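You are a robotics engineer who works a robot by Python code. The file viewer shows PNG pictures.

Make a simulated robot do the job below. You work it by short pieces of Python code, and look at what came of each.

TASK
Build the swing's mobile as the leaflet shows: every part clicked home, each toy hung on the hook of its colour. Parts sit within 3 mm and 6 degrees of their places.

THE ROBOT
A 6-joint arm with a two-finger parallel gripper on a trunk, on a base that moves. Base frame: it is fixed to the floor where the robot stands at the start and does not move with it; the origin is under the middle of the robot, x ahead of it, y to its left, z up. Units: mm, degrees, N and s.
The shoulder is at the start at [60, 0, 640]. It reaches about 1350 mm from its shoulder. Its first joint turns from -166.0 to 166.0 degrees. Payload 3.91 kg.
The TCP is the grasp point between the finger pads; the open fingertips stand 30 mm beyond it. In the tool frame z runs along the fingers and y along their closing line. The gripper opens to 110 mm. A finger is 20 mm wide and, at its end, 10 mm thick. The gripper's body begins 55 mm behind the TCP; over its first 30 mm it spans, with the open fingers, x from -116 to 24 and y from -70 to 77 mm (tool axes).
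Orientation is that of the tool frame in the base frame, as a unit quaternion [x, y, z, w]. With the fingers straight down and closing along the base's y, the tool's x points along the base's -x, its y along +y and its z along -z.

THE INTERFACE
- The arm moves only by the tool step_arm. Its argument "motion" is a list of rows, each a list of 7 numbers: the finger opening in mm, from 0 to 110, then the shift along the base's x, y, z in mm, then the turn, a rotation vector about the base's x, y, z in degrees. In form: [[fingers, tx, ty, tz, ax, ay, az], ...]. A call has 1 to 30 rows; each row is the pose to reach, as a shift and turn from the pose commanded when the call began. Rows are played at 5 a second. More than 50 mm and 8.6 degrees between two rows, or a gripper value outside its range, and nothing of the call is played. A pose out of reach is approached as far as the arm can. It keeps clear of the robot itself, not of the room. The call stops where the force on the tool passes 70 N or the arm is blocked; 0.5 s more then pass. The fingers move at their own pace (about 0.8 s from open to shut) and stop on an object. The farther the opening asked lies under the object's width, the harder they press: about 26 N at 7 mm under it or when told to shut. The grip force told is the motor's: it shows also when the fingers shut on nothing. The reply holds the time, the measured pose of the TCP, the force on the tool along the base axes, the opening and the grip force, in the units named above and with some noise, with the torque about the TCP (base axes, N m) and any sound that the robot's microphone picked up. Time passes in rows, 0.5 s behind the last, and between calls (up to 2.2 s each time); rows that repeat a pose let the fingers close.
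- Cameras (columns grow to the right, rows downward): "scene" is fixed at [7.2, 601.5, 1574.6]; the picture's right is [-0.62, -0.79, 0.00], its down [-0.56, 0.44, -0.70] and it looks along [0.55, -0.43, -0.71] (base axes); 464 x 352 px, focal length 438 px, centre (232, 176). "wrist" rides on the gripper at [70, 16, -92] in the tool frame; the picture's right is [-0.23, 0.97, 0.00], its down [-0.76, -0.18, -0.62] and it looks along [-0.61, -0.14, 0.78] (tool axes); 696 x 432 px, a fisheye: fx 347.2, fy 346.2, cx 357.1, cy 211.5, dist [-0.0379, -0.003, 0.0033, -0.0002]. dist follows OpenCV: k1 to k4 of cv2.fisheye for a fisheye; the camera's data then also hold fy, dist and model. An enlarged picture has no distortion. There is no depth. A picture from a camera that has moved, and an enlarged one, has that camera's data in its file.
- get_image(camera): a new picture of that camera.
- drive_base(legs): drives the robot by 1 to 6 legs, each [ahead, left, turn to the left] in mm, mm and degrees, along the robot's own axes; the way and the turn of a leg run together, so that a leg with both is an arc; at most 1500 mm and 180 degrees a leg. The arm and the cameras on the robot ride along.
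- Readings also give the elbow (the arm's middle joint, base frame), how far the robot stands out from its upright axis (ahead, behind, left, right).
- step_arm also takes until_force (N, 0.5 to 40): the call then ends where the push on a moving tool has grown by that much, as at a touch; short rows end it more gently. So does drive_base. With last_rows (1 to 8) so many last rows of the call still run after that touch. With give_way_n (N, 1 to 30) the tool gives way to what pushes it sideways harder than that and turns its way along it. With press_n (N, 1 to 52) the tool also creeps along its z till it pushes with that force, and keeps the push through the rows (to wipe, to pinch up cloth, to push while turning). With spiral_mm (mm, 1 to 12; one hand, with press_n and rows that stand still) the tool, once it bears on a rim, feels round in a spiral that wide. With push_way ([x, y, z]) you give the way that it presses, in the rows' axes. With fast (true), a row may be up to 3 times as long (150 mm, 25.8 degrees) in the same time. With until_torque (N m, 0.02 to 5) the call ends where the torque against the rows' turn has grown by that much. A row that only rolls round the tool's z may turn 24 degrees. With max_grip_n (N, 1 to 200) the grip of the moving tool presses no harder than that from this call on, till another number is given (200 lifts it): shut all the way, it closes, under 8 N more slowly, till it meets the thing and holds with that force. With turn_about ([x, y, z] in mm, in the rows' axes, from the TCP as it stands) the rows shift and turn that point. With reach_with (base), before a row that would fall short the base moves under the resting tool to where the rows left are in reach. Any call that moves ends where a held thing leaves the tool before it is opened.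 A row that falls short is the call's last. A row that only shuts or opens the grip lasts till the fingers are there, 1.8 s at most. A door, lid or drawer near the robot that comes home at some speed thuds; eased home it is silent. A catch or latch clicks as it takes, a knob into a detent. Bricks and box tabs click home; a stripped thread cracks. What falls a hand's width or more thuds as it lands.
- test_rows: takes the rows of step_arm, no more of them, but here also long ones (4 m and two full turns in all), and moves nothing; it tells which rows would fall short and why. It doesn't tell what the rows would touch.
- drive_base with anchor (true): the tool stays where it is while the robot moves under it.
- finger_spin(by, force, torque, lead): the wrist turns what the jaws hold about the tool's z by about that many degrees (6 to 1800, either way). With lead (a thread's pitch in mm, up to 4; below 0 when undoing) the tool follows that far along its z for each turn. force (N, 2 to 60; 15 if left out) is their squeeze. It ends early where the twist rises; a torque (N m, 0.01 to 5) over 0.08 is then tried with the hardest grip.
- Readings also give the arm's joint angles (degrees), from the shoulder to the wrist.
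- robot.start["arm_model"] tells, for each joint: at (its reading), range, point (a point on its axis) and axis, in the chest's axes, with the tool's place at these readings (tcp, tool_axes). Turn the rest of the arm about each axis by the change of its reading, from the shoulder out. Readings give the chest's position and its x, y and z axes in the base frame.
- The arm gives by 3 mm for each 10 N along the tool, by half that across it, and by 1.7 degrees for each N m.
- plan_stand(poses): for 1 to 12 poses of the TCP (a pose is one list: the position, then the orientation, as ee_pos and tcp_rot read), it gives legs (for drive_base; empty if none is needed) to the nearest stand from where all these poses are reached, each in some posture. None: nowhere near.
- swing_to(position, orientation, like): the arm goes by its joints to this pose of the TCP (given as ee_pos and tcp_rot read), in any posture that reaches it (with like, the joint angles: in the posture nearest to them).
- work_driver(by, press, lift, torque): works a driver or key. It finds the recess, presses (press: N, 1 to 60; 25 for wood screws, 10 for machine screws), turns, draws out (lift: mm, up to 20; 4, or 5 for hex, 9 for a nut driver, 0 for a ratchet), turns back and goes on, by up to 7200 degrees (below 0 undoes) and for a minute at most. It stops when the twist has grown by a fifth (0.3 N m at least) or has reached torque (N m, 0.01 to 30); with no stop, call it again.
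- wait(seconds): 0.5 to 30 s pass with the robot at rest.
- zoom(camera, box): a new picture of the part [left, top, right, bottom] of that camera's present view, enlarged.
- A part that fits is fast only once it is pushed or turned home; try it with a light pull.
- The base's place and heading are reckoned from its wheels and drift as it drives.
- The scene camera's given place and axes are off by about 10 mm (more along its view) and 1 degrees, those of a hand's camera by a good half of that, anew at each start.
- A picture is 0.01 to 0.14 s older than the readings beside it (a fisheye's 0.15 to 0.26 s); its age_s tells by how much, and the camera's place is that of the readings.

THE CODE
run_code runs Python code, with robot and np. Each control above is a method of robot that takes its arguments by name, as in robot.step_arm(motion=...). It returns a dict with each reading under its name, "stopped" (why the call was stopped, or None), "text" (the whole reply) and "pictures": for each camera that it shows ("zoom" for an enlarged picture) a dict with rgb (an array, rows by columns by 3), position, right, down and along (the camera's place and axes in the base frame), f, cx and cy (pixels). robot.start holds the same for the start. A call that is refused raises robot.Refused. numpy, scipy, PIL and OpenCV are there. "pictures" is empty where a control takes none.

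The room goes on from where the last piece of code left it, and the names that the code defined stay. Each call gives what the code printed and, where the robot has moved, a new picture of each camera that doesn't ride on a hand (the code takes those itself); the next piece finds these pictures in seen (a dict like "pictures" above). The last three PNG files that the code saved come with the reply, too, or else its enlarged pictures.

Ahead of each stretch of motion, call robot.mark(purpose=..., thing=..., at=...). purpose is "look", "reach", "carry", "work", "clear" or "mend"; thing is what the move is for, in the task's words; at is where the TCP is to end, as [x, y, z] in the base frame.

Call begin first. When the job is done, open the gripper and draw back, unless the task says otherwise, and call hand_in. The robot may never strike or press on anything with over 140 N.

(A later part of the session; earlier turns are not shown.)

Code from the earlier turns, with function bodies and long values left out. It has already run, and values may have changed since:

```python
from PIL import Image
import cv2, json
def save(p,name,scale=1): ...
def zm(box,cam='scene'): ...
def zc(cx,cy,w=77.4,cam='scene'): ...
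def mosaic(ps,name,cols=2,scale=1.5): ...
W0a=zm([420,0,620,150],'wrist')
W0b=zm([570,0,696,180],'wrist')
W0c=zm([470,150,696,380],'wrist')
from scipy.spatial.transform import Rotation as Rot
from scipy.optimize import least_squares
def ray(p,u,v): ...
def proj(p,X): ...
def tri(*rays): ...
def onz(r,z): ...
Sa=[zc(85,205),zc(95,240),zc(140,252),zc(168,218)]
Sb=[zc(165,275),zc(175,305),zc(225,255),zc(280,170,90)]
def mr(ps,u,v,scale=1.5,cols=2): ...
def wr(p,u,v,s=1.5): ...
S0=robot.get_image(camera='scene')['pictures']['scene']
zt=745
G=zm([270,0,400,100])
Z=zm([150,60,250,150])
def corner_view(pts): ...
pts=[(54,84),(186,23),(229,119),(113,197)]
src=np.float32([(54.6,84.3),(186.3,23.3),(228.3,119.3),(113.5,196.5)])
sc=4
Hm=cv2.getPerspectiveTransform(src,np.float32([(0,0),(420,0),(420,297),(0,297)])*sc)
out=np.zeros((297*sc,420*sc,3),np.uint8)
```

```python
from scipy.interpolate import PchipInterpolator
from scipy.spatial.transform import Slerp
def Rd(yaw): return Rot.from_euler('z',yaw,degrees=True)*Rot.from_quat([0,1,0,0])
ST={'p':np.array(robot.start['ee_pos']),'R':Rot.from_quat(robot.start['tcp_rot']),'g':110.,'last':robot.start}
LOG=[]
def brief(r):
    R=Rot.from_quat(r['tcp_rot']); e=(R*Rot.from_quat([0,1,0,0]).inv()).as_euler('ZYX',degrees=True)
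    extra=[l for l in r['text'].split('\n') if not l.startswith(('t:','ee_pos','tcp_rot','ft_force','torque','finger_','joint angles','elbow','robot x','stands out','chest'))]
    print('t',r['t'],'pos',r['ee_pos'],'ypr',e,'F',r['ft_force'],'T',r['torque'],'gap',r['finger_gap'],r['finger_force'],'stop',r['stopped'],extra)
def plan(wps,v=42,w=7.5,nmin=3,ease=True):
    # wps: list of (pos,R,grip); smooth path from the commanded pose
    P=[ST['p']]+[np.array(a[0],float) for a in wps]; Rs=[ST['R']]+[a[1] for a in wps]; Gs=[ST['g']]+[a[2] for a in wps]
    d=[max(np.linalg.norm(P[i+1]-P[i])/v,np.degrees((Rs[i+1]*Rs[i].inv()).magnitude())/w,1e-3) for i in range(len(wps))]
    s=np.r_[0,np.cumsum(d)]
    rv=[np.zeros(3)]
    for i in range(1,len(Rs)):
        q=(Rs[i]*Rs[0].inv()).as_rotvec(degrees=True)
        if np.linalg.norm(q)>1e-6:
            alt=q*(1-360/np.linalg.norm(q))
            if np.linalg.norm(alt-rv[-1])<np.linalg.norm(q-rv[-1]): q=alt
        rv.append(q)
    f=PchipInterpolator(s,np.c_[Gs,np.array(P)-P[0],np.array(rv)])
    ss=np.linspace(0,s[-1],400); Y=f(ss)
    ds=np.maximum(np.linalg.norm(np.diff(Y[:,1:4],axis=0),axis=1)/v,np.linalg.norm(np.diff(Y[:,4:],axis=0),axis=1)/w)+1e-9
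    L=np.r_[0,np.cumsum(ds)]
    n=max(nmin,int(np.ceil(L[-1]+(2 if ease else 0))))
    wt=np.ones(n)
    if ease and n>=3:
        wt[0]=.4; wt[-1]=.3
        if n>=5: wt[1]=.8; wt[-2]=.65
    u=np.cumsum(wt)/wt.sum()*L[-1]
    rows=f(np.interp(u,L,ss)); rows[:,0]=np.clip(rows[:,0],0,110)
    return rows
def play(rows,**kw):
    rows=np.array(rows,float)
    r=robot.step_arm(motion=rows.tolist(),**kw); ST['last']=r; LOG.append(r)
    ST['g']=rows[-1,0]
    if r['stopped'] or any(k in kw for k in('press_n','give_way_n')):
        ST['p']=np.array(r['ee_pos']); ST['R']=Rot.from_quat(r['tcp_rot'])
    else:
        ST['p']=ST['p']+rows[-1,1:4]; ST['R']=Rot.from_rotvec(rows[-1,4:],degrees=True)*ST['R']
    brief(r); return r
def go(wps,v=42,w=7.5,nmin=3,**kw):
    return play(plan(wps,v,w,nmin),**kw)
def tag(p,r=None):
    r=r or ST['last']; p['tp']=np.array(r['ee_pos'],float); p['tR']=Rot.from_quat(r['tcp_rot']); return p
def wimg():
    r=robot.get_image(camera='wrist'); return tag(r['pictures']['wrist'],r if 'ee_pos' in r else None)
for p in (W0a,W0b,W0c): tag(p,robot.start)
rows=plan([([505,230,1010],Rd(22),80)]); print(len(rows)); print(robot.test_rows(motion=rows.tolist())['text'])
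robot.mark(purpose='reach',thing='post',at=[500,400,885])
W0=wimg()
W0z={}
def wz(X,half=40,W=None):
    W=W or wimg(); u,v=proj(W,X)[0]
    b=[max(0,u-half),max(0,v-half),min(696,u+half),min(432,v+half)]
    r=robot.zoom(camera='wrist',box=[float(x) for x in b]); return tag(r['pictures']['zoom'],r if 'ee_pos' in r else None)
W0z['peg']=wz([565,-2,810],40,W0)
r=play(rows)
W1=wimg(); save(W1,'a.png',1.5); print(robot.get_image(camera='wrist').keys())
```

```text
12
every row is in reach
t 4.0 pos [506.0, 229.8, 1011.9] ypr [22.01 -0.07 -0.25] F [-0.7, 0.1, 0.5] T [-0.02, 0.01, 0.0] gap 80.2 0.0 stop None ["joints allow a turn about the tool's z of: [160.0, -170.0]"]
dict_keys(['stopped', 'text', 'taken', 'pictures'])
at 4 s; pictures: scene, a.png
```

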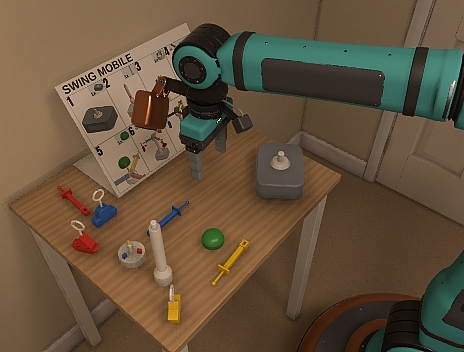

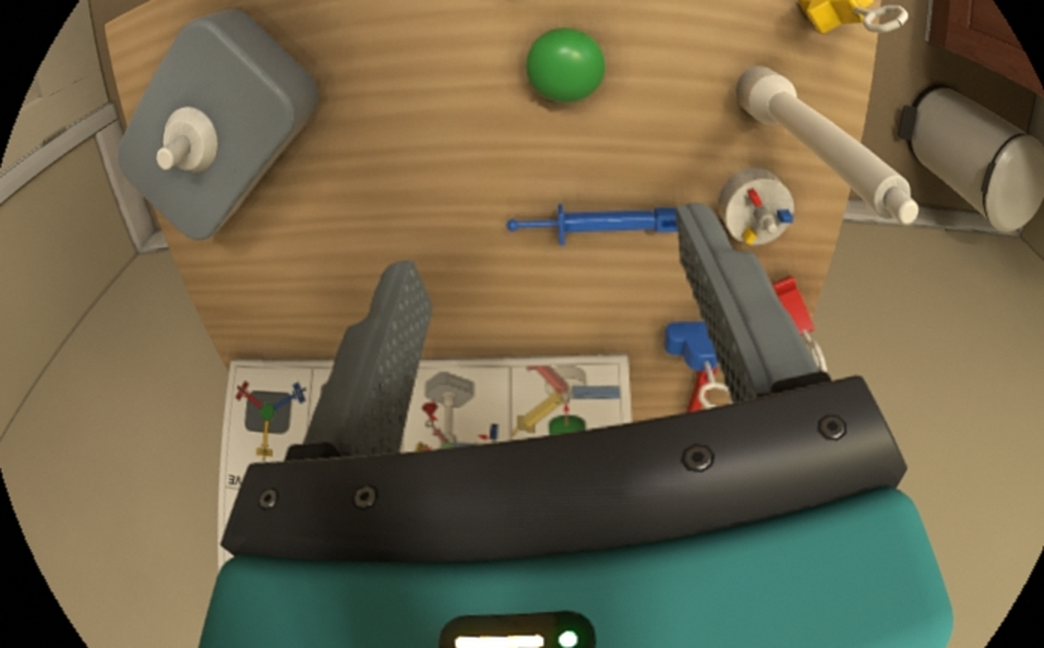

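```python
def wzp(u,v,half=58):
    b=[max(0,u-half),max(0,v-half),min(696,u+half),min(432,v+half)]
    r=robot.zoom(camera='wrist',box=[float(x) for x in b]); return tag(r['pictures']['zoom'])
print(robot.get_image(camera='wrist')['text'], W1['position'],W1['right'],W1['along'])
A1=[wzp(128,95,40),wzp(385,140,70),wzp(505,138,35),wzp(550,98,62)]
A2=[wzp(377,45,40),wzp(570,20,45),wzp(145,85,80),wzp(430,240,60)]
mosaic(A1,'a.png',2,1); mosaic(A2,'b.png',2,1)
save(W0z['peg'],'c.png')
```

```text
taken [ 435.4  221.3 1104.4] [-0.15  0.99 -0.  ] [ 0.62  0.09 -0.78]
at 4 s; pictures: a.png, b.png, c.png
```

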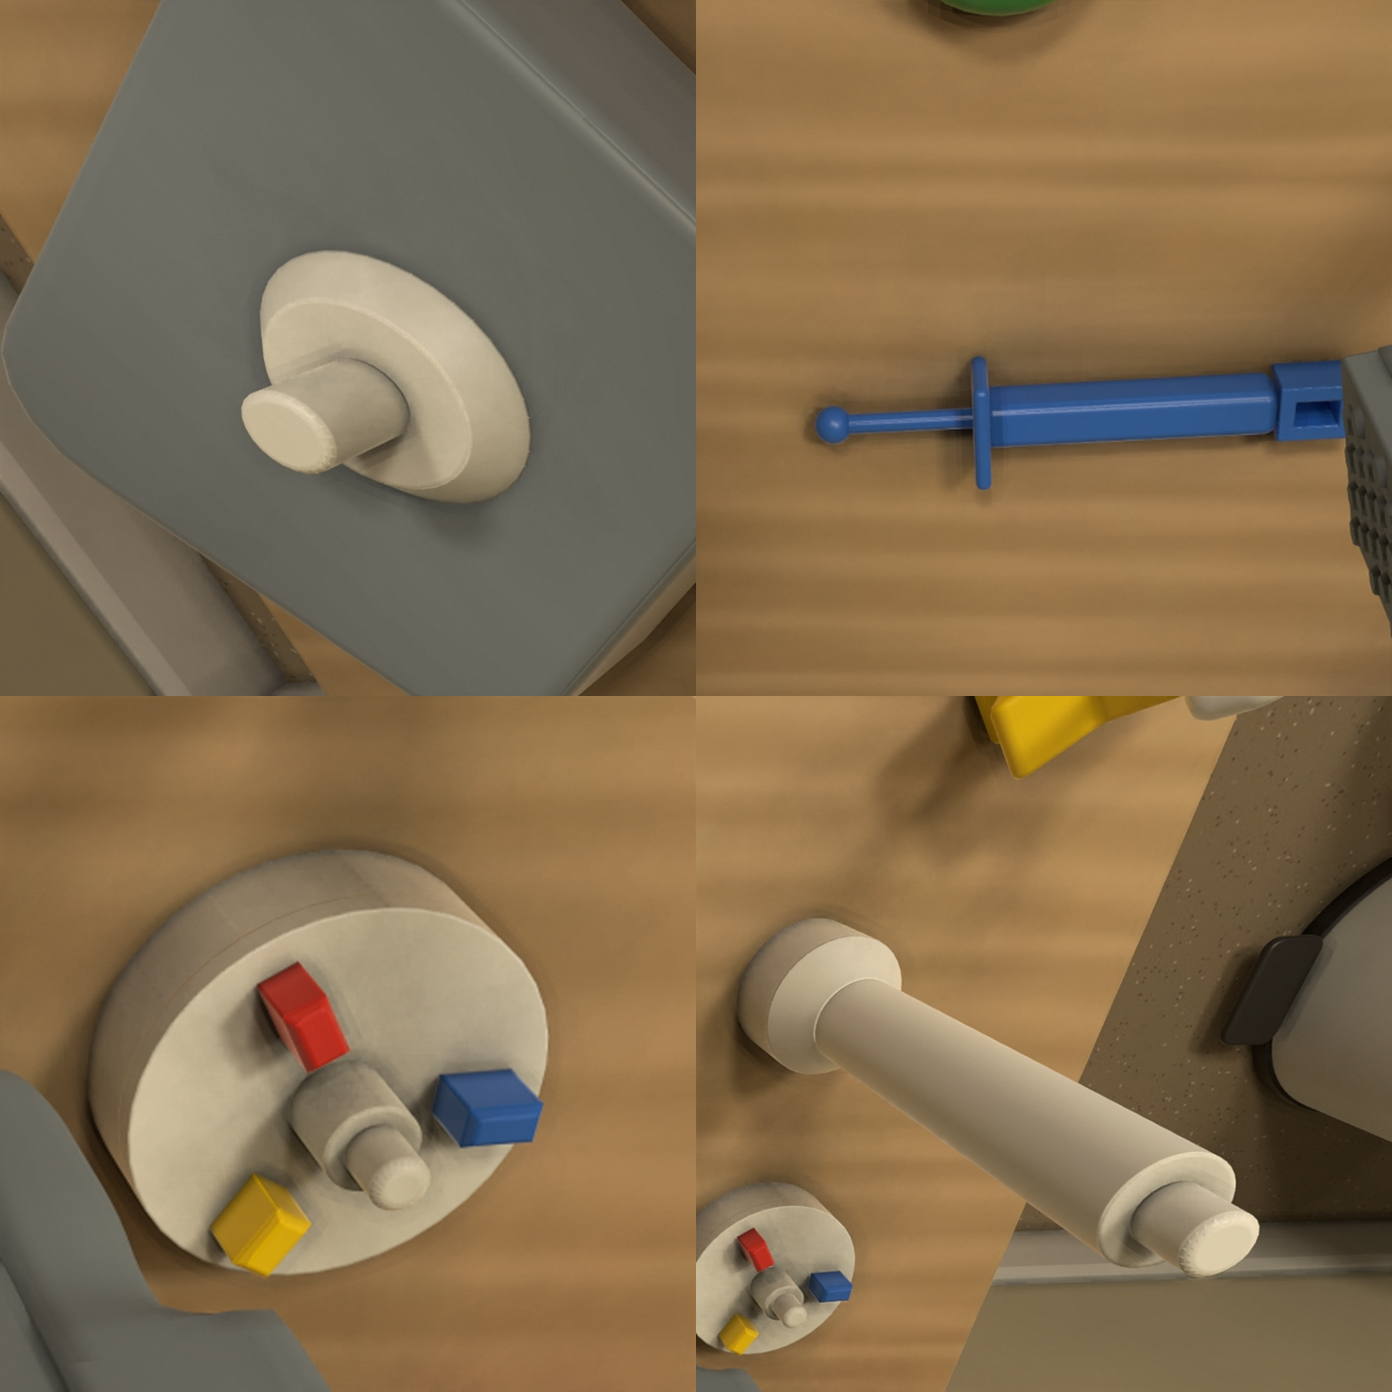

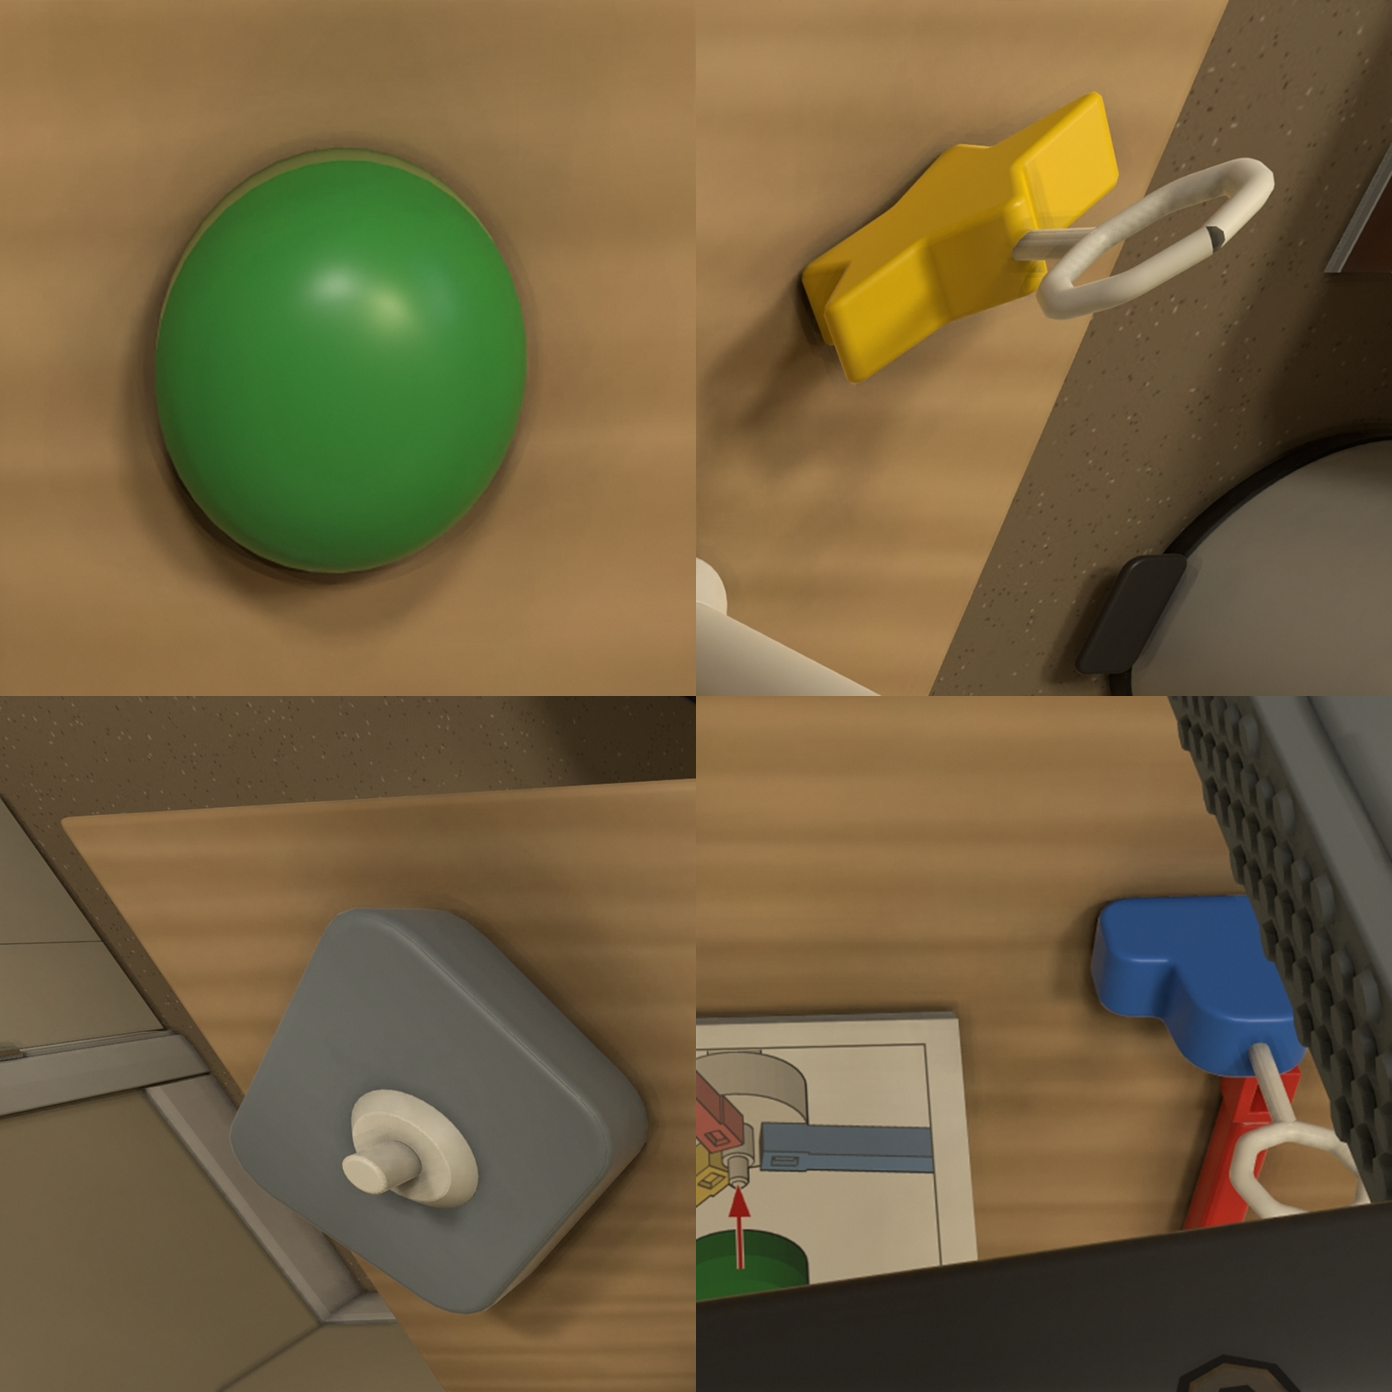

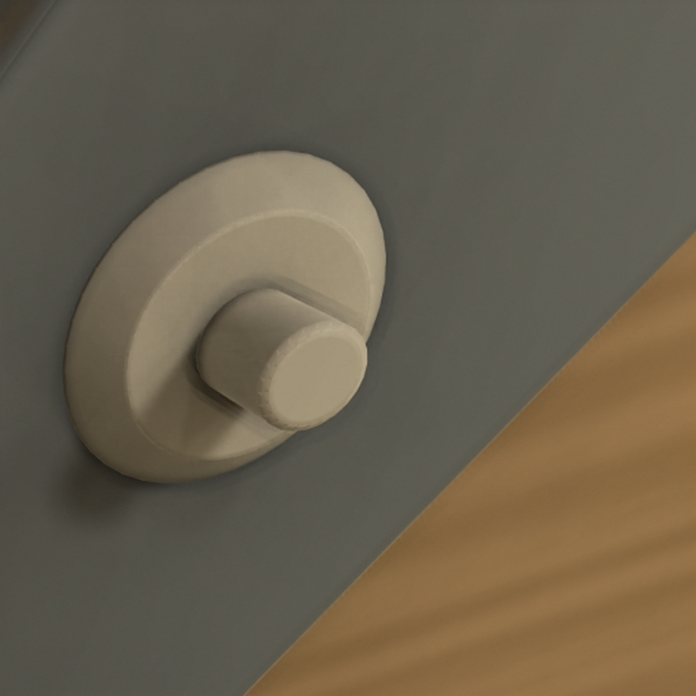

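```python
F1=[wzp(265,200,40),wzp(470,165,40),wzp(215,330,58),wzp(510,295,58)]
mosaic(F1,'a.png',2,1)
G1=[tag(zc(208,160)),tag(zc(208,125)),zc(335,178),zc(20,205)]
mosaic(G1,'b.png',2,1.5)
```

```text
Traceback (most recent call last):
  File "code10", line 4, in <module>
    G1=[tag(zc(208,160)),tag(zc(208,125)),zc(335,178),zc(20,205)]
                                                      ~~^^^^^^^^
  File "code2", line 6, in zc
    return zm([cx-w/2,cy-h/2,cx+w/2,cy+h/2],cam)
  File "code2", line 3, in zm
    r=robot.zoom(camera=cam,box=list(map(float,box))); return r['pictures']['zoom']
Refused: -18.700000000000003 is not a number from 0 to 464
at 4 s; pictures: a.png
```

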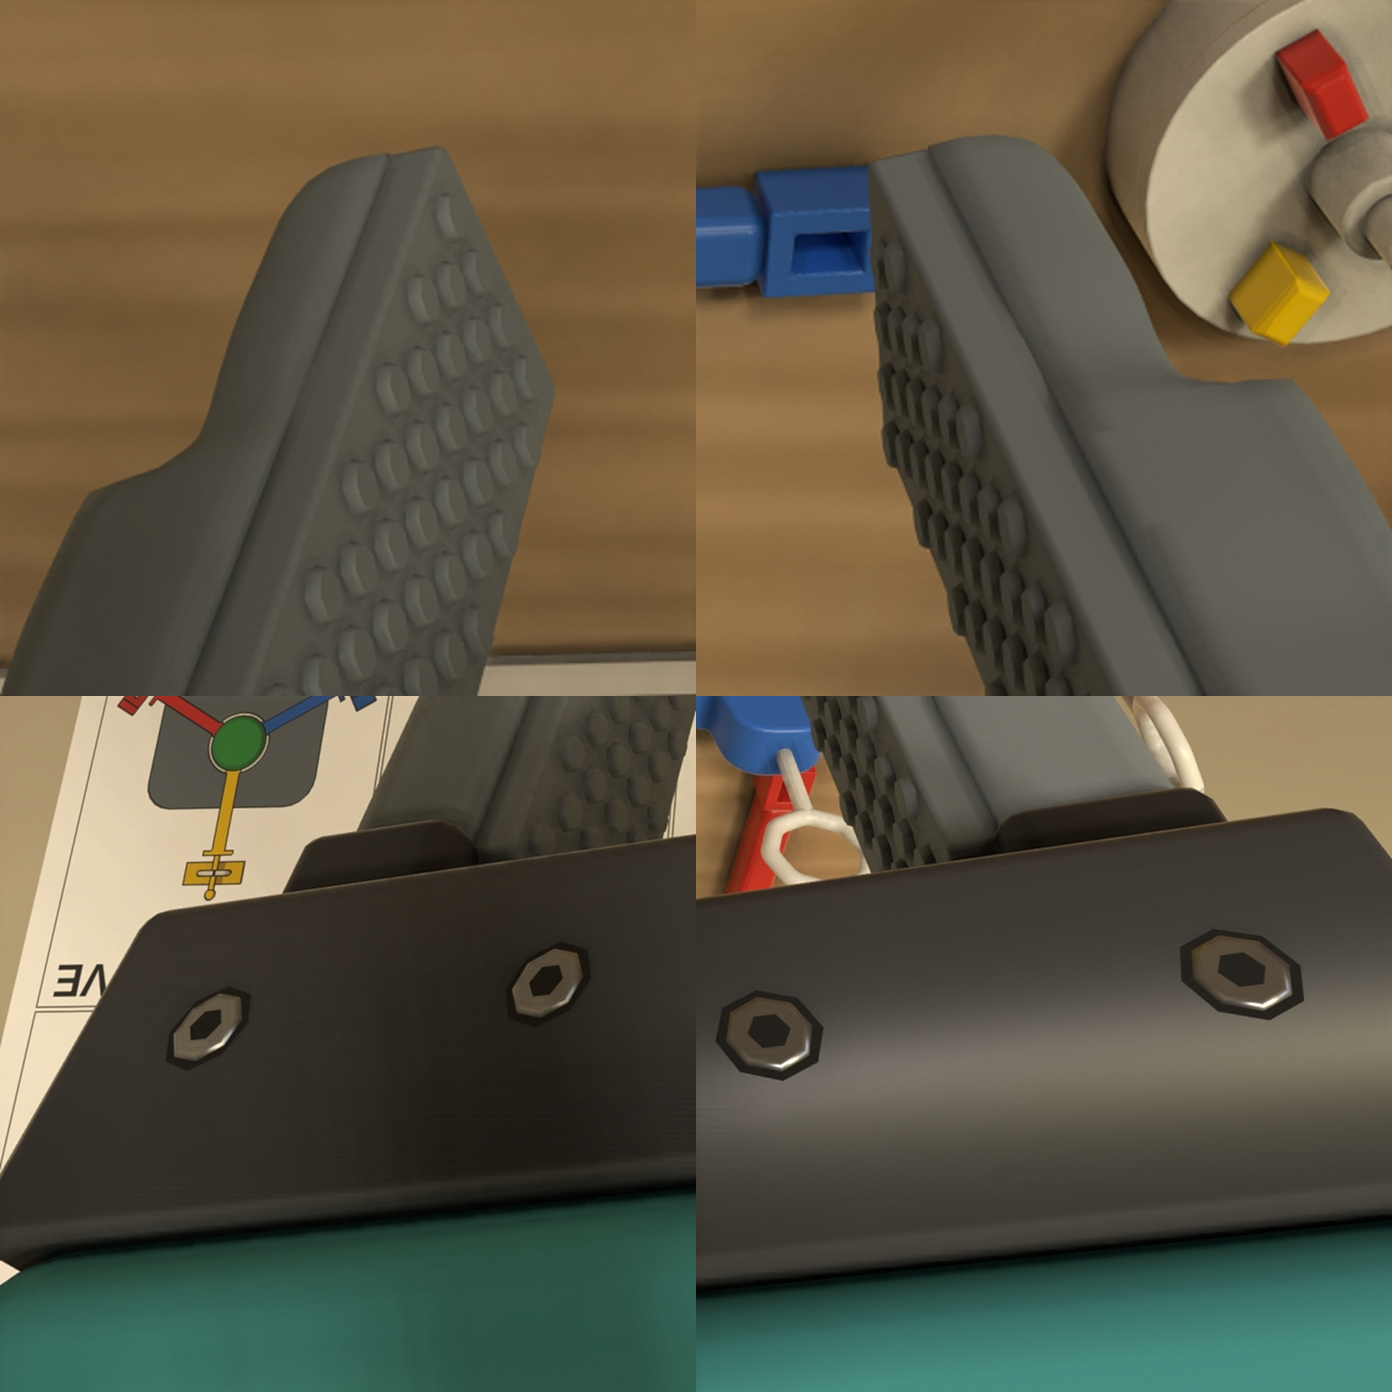

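```python
def zc(cx,cy,w=77.4,cam='scene'):
    h=w*352/464
    cx=min(max(cx,w/2),464-w/2); cy=min(max(cy,h/2),352-h/2)
    p=zm([cx-w/2,cy-h/2,cx+w/2,cy+h/2],cam); return tag(p)
G1=[zc(208,160),zc(208,125),zc(335,178),zc(20,205)]
mosaic(G1,'b.png',2,1.5)
```

```text
at 4 s; pictures: b.png
```

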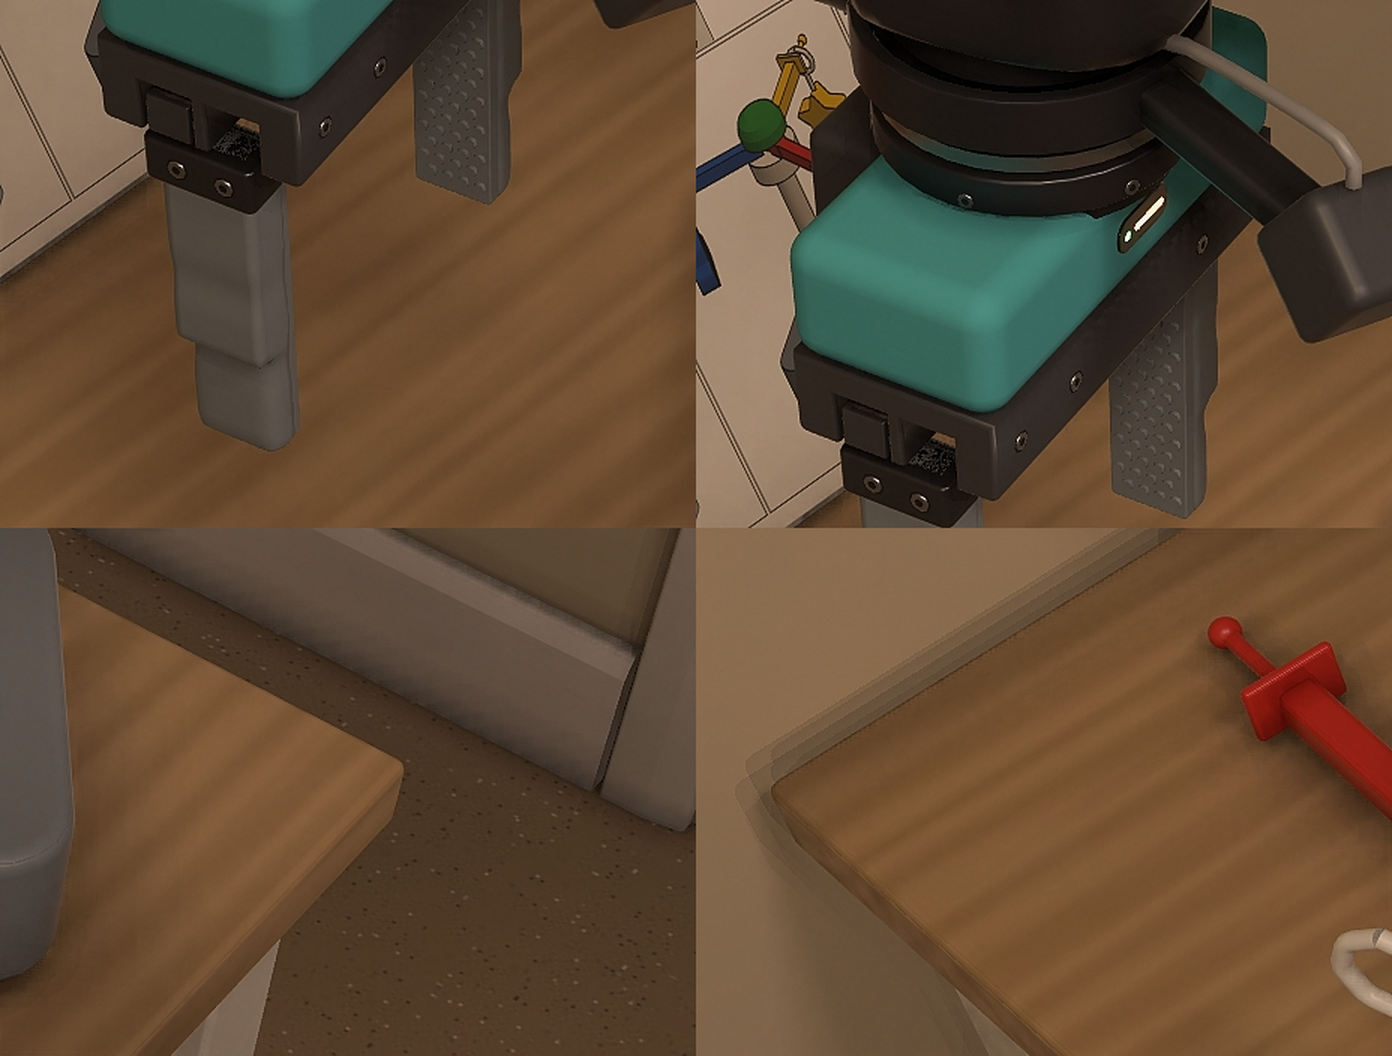

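```python
tag(G,robot.start); tag(W0z['peg'],robot.start)
def mp(ps,u,v,scale=1.0,cols=2):
    if isinstance(ps,dict): return ps,u/scale,v/scale
    h,w=ps[0]['rgb'].shape[:2]; u/=scale; v/=scale
    return ps[int(v//h)*cols+int(u//w)],u%w,v%h
def isS(p): return abs(p['position'][2]-1574.6)<0.2 and abs(p['position'][0]-7.2)<0.2
CAL={'S':np.zeros(6),'W':np.zeros(6),'stop':{}}
def skey(p): return tuple(np.round(p['tp'],1))
def cor(p,cal=None):
    cal=cal or CAL
    d=cal['S'] if isS(p) else cal['W']
    M=np.c_[p['right'],p['down'],p['along']]
    M2=M@Rot.from_rotvec(d[3:],degrees=True).as_matrix(); pos=p['position']+M@d[:3]
    if not isS(p) and skey(p) in cal['stop']:
        e=cal['stop'][skey(p)]; pos=pos+e[:3]; M2=Rot.from_rotvec(e[3:],degrees=True).as_matrix()@M2
    q=dict(p); q.update(position=pos,right=M2[:,0],down=M2[:,1],along=M2[:,2]); return q
OBS=[]  # name,p,u,v,sigma px
def ob(name,ps,u,v,scale=1.0,sg=1.5): OBS.append((name,)+mp(ps,u,v,scale)+(sg,))
ob('peg',Sb,1052,661,1.5,1);ob('peg',W0a,428,641,1.5,1);ob('peg',W0z['peg'],316,378);ob('peg',A1,287,429)
ob('bball',Sa,1214,653,1.5,1);ob('bball',W0a,1029,633,1.5,1);ob('bball',W0b,575,853,1.5,1);ob('bball',A1,832,425,1,1)
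ob('ptop',Sa,914,828,1.5,1);ob('ptop',A1,1221,1243)
ob('htop',Sa,254,727,1.5,1);ob('htop',A1,403,1186)
ob('yseam',Sb,1009,116,1.5,1.5);ob('yseam',A2,1216,238,1,3)
ob('lin',Sa,664,160,1.5,1);ob('lin',A2,925,1044,1,1);ob('lin',W0c,731,38,1.5,1)
ob('lco',Sa,650,197,1.5,1.5);ob('lco',A2,958,1019,1,1.5);ob('lco',W0b,677,980,1.5,1)
ob('tco',G1,401,766,1.5,2);ob('tco',A2,64,822,1,2)
ob('ysock',Sb,521,687,1.5,1);ob('ysock',W0b,745,418,1.5,1)
ob('rsock',Sa,347,307,1.5,1);ob('rsock',W0b,817,967,1.5,1.5)
ob('bring',Sa,467,175,1.5,1);ob('bring',W0b,985,960,1.5,1.5)
TOBS=[]
def tob(name,ps,u,v,scale=1.0,sg=1.5,gap=80.2): TOBS.append((name,)+mp(ps,u,v,scale)+(sg,gap))
for n,uv in zip(['s1','s2','s3','s4'],[(1241,971),(769,1030),(546,979),(205,1025)]): tob(n,F1,*uv,1,2)
for n,uv in zip(['s1','s2','s3'],[(1021,441),(1076,381),(1202,244)]): tob(n,G1,*uv,1.5,1)
for n,uv in zip(['s1','s2','s3','s4'],[(523,407),(567,385),(671,335),(711,316)]): tob(n,G,*uv,2,1)
tob('f+-',F1,443,148,1,3);tob('f--',F1,555,386,1,3);tob('f++',F1,869,163,1,3)
tob('f+-',G1,489,203,1.5,1.5);tob('f--',G1,416,176,1.5,1.5);tob('f+-',G,638,541,2,1.5,110.2);tob('f--',G,594,520,2,1.5,110.2)
tob('f++',W0a,199,866,1.5,2,110.2)
PT={}; TP=np.array([20,52,30,-62,10,0.5,30.])
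CONS=[]
def toolpt(n,tp,gap):
    if n[0]=='s': return np.array([tp[0],{'s1':tp[1],'s2':tp[2],'s3':-tp[2],'s4':-tp[1]}[n],tp[3]])
    return np.array([tp[4]*(1 if n[1]=='+' else -1),(gap/2+tp[5])*(1 if n[2]=='+' else -1),tp[6]])
def BA(verbose=True):
    global TP
    names=sorted({o[0] for o in OBS if sum(q[0]==o[0] for q in OBS)>1})
    stops=sorted({skey(o[1]) for o in OBS+TOBS if not isS(o[1])})
    for n in names:
        if n not in PT: PT[n]=tri(*[ray(cor(o[1]),o[2],o[3]) for o in OBS if o[0]==n])[0]
    x0=np.r_[CAL['S'],CAL['W'],TP,np.concatenate([CAL['stop'].get(s,np.zeros(6)) for s in stops]),np.concatenate([PT[n] for n in names])]
    def un(x):
        cal={'S':x[:6],'W':x[6:12],'stop':{s:x[19+6*i:25+6*i] for i,s in enumerate(stops)}}
        k=19+6*len(stops); return cal,x[12:19],{n:x[k+3*i:k+3*i+3] for i,n in enumerate(names)}
    def res(x,det=False):
        cal,tp,pt=un(x); R=[];D=[]; cache={}
        def cc(p,c):
            k=(id(p),c is cal)
            if k not in cache: cache[k]=cor(p,c)
            return cache[k]
        for n,p,u,v,sg in OBS:
            if n in pt: e=proj(cc(p,cal),pt[n])[0]-[u,v]; R+=list(e/sg); D.append((n,'S' if isS(p) else 'W',e))
        cal0=dict(cal,stop={})
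        for n,p,u,v,sg,gap in TOBS:
            X=p['tp']+p['tR'].apply(toolpt(n,tp,gap)); e=proj(cc(p,cal0),X)[0]-[u,v]; R+=list(e/sg); D.append((n,'S' if isS(p) else 'W',e))
        R+=list(x[:6]/[10,10,15,1,1,1])+list(x[6:12]/[5,5,7,.6,.6,.6])+list((tp[4:]-[10,.5,30])/[.5,.7,1])
        for s in stops: R+=list(cal['stop'][s]/[.25,.25,.25,.05,.05,.05])
        for c in CONS: R+=list(c(pt))
        return D if det else np.array(R)
    s=least_squares(res,x0,loss='soft_l1',f_scale=2)
    cal,tp,pt=un(s.x); CAL.update(cal); TP=tp; PT.update(pt)
    C=np.sqrt(np.diag(np.linalg.inv(s.jac.T@s.jac))); sd=un(C)
    print('cost',s.cost,'S',cal['S'],sd[0]['S'],'\nW',cal['W'],sd[0]['W'],'\ntp',tp)
    for n in names: print(n,pt[n],sd[2][n])
    if verbose: print([(n,c,np.round(e,1).tolist()) for n,c,e in res(s.x,True) if np.abs(e).max()>2])
BA()
```

```text
cost 26.268840145597697 S [17.69  7.47 -8.24  0.75  0.68  0.35] [3.74 3.14 2.19 0.2  0.24 0.14] 
W [ -5.16  -4.74 -17.67  -0.67  -0.21  -0.04] [0.31 1.05 1.24 0.32 0.12 0.06] 
tp [ 23.76  45.49  24.96 -64.     9.46   0.52  30.02]
bball [616.13 224.24 766.74] [1.42 0.75 1.61]
bring [698.43 404.13 846.09] [1.43 1.09 1.96]
htop [562.16 408.46 806.96] [1.11 0.93 1.57]
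lco [737.05 347.83 766.27] [1.84 1.15 2.07]
lin [741.67 339.59 772.11] [1.79 1.09 2.04]
peg [541.53 -15.84 848.01] [0.95 0.52 1.32]
ptop [472.22 383.42 950.25] [0.67 0.53 1.35]
rsock [744.84 432.49 774.  ] [1.91 1.34 2.19]
tco [ 447.99 -156.33  756.45] [1.68 2.5  2.94]
yseam [386.93 411.41 861.14] [0.84 0.69 1.54]
ysock [428.94 197.31 773.42] [1.19 0.6  1.6 ]
[('s1', 'W', [-0.1, -3.6]), ('s3', 'W', [0.5, 2.5]), ('f--', 'W', [-2.5, 0.7]), ('f++', 'W', [-4.9, 0.5]), ('f++', 'W', [8.3, -2.4])]
at 4 s; pictures: none, as the robot has not moved
```

```python
robot.mark(purpose='reach',thing='post',at=[472,383,912])
r=go([([472,383,1002],Rd(42),60)])
W2=wimg(); save(W2,'a.png',1.5)
def wzX(X,half=40,W=None):
    W=W or wimg(); u,v=proj(cor(W),X)[0]; u=min(max(u,-half+20),696+half-20); v=min(max(v,-half+20),432+half-20); return wzp(u,v,half)
B1=[wzX(PT['ptop']-[0,0,20],70,W2),wzX([472,383,775],45,W2),wzX(PT['htop']-[0,0,15],40,W2),wzX([690,440,790],70,W2)]
mosaic(B1,'b.png',2,1)
B2=[wzX(PT['peg']-[0,0,15],35,W2),wzX([605,280,767],60,W2),wzX([482,245,775],40,W2),wzX([800,440,770],50,W2)]
mosaic(B2,'c.png',2,1)
```

```text
t 6.0 pos [471.7, 384.1, 1000.3] ypr [41.73 -0.03 -0.26] F [0.2, -0.9, -0.3] T [-0.02, 0.01, -0.01] gap 60.3 0.0 stop None ["joints allow a turn about the tool's z of: [170.0, -170.0]"]
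at 6 s; pictures: scene, a.png, b.png, c.png
```

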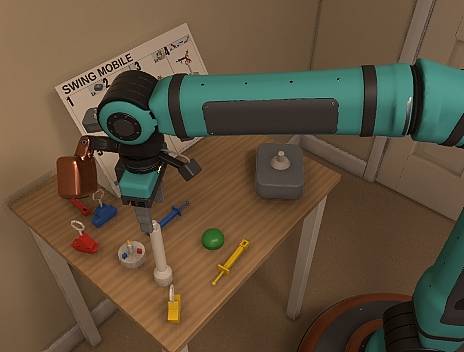

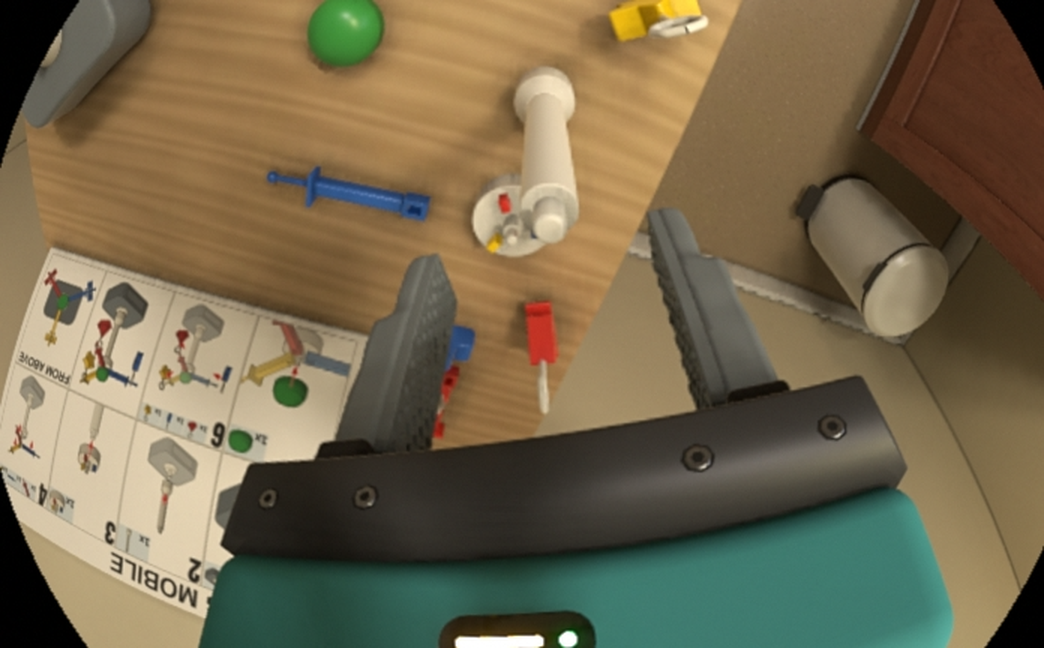

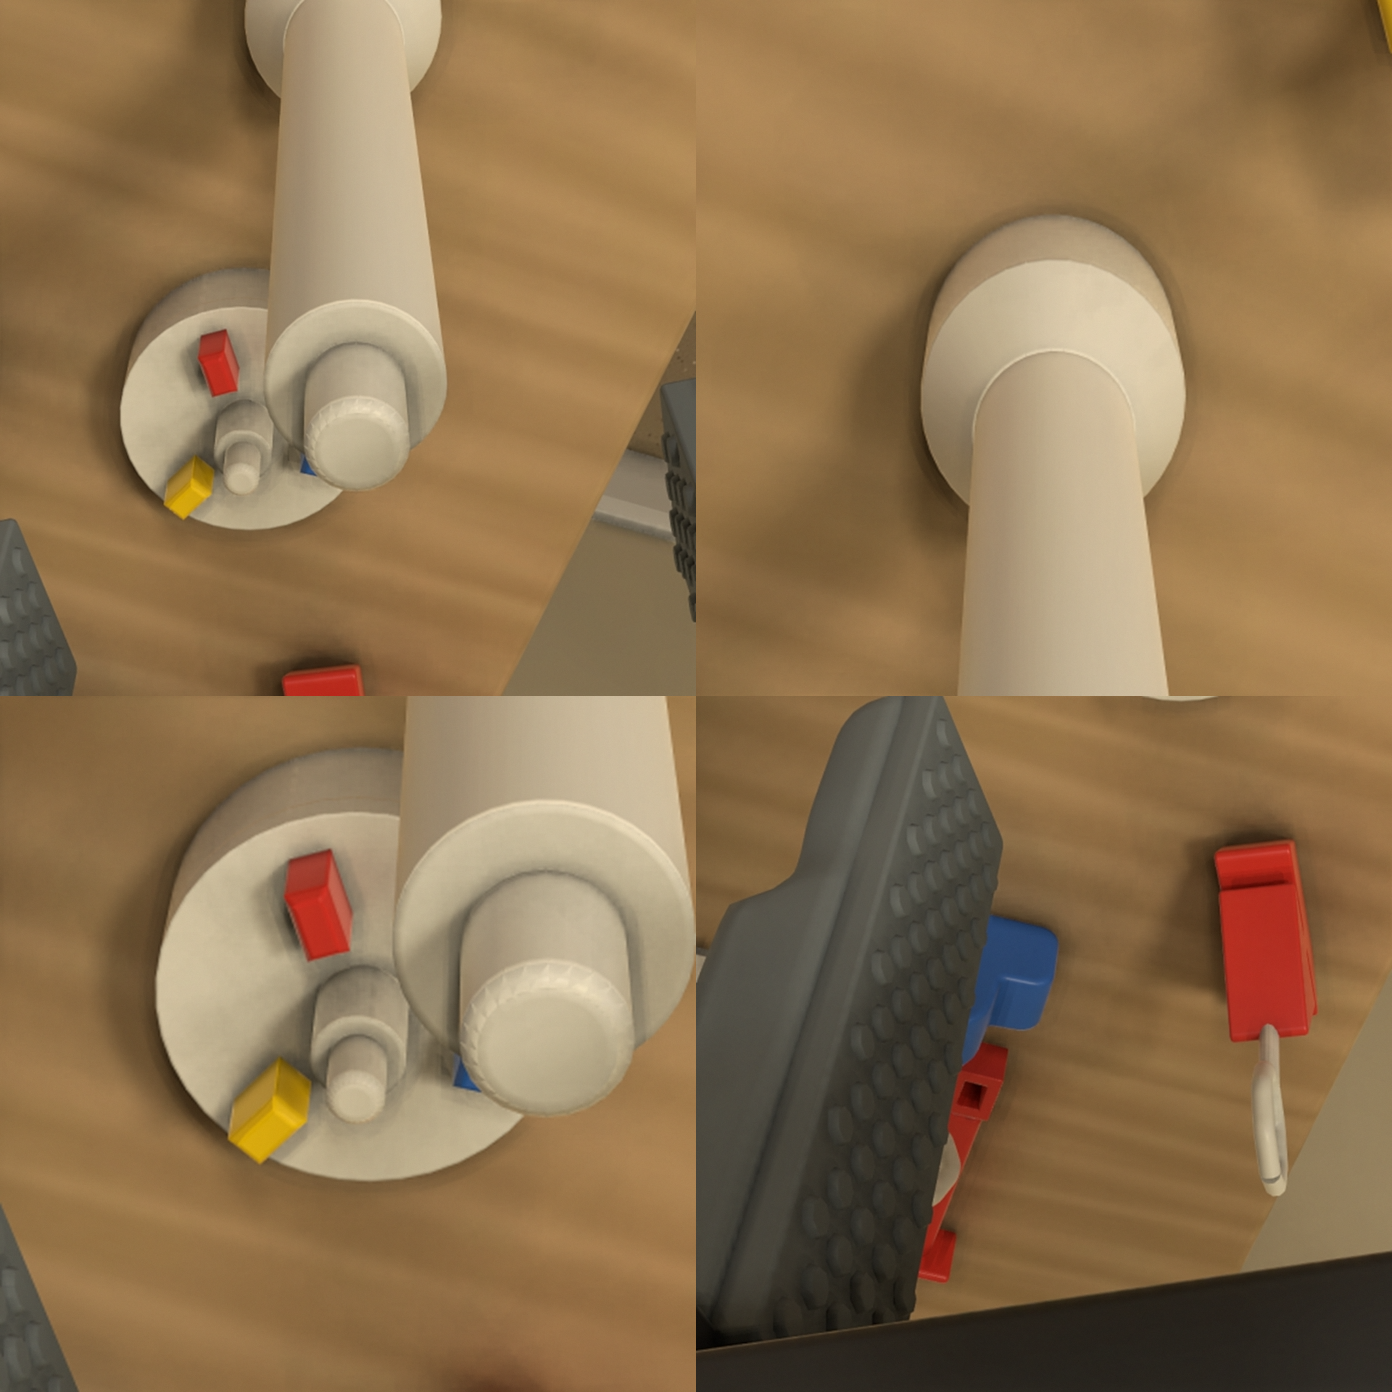

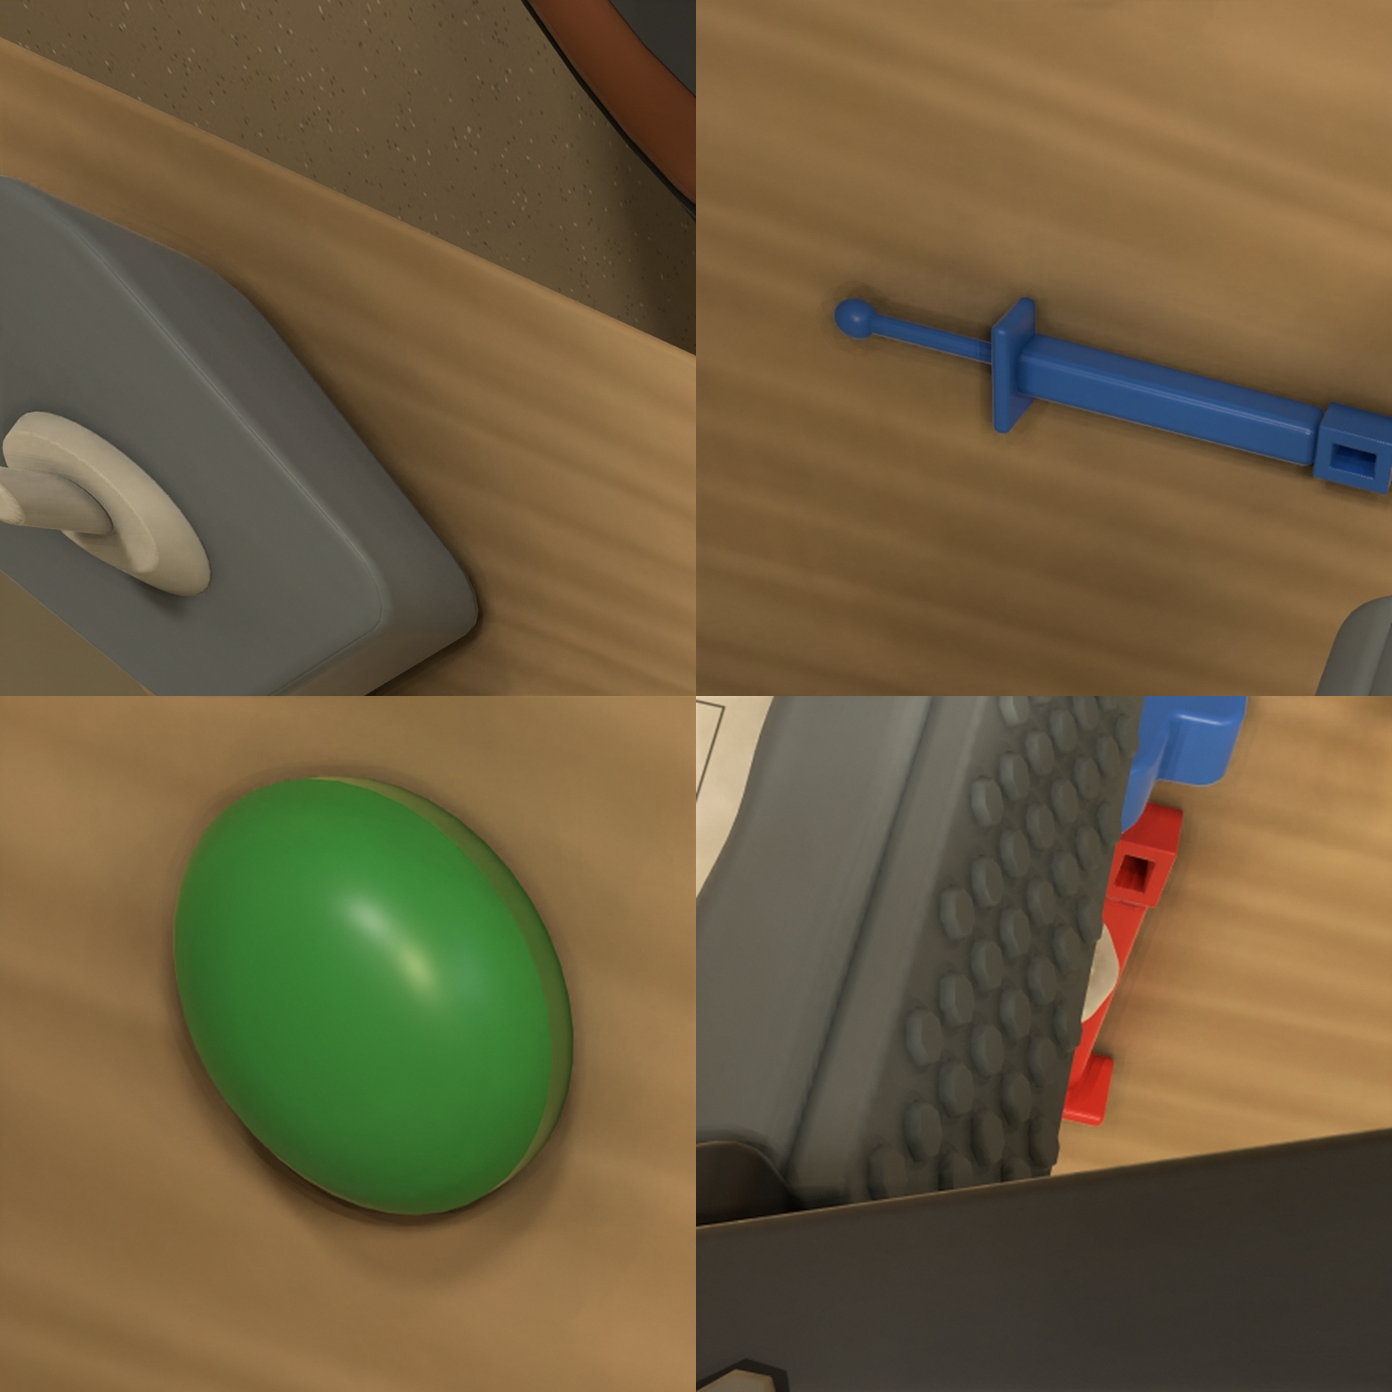

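```python
new=[('ptop',B1,549,1049),('ptop',B1,358,450),('htop',B1,355,1096),('bball',B2,854,318),('rsock',B2,1135,873),('rsock',B1,971,1094),('lin',B2,724,707)]
for n,ps,u,v in new:
    p,uu,vv=mp(ps,u,v); print(n,proj(cor(p),PT[n])[0]-[uu,vv],p['f'])
    ob(n,ps,u,v,1,1.5)
ob('bsock',B2,1354,461);ob('bsock',F1,830,253,1,2)
ob('rseam',B1,1271,1181,1,2);ob('rseam',Sa,872,95,1.5,1.5)
tob('f+-',B1,16,520,1,3,60.3);tob('f--',B1,77,668,1,3,60.3);tob('f++',B1,662,385,1,3,60.3);tob('f--',B1,1003,840,1,3,60.3)
G2=[zc(150,205),zc(150,170),zc(165,275)]+[zc(140,250)]
mosaic(G2,'a.png',2,1.5)
B3=[wzp(440,12,40),wzp(275,137,30),wzp(45,200,45),wzp(235,235,30)]
mosaic(B3,'b.png',2,1)
BA()
```

```text
ptop [-19.74  10.44] 2596.4
ptop [-11.56   6.63] 1572.0
htop [-8.03 15.7 ] 2596.4
bball [-7.53  3.08] 1475.2
rsock [-11.14   8.97] 2172.8
rsock [-7.01  7.45] 1616.0
lin [-10.82   8.78] 2172.8
cost 96.68207865883281 S [ 19.23   5.23 -11.38   0.63   0.6    0.28] [2.7  2.27 1.56 0.14 0.18 0.1 ] 
W [ -5.34  -4.42 -19.44  -0.78  -0.13  -0.08] [0.21 0.89 1.09 0.22 0.08 0.05] 
tp [ 24.16  45.76  25.1  -65.45   9.27   1.33  30.14]
bball [615.51 225.03 767.49] [1.21 0.55 1.45]
bring [697.44 405.24 847.2 ] [1.36 0.79 1.59]
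bsock [589.77 341.94 774.99] [1.36 0.72 1.93]
htop [560.76 408.92 808.08] [1.01 0.66 1.47]
lco [736.28 348.94 767.1 ] [1.67 0.84 1.7 ]
lin [741.07 340.82 772.65] [1.6  0.75 1.62]
peg [541.02 -15.59 849.03] [0.81 0.41 1.31]
ptop [471.12 384.02 951.57] [0.53 0.35 1.3 ]
rseam [644.98 479.74 861.79] [1.39 0.85 1.74]
rsock [743.61 433.99 774.84] [1.72 0.92 1.74]
tco [ 447.76 -157.12  756.43] [1.35 2.49 2.84]
yseam [385.53 411.83 862.4 ] [0.68 0.56 1.52]
ysock [427.94 197.52 774.2 ] [0.99 0.48 1.6 ]
[('htop', 'W', [1.6, 2.9]), ('s1', 'W', [-0.8, -3.1]), ('s3', 'W', [0.3, 2.1]), ('f+-', 'W', [-4.9, -4.1]), ('f--', 'W', [-10.4, -10.2]), ('f++', 'W', [0.7, -3.7]), ('f++', 'W', [8.8, -3.2]), ('f+-', 'W', [16.0, 15.4]), ('f--', 'W', [12.2, 8.0]), ('f++', 'W', [-4.6, 25.4]), ('f--', 'W', [12.5, 10.9])]
at 6 s; pictures: a.png, b.png
```

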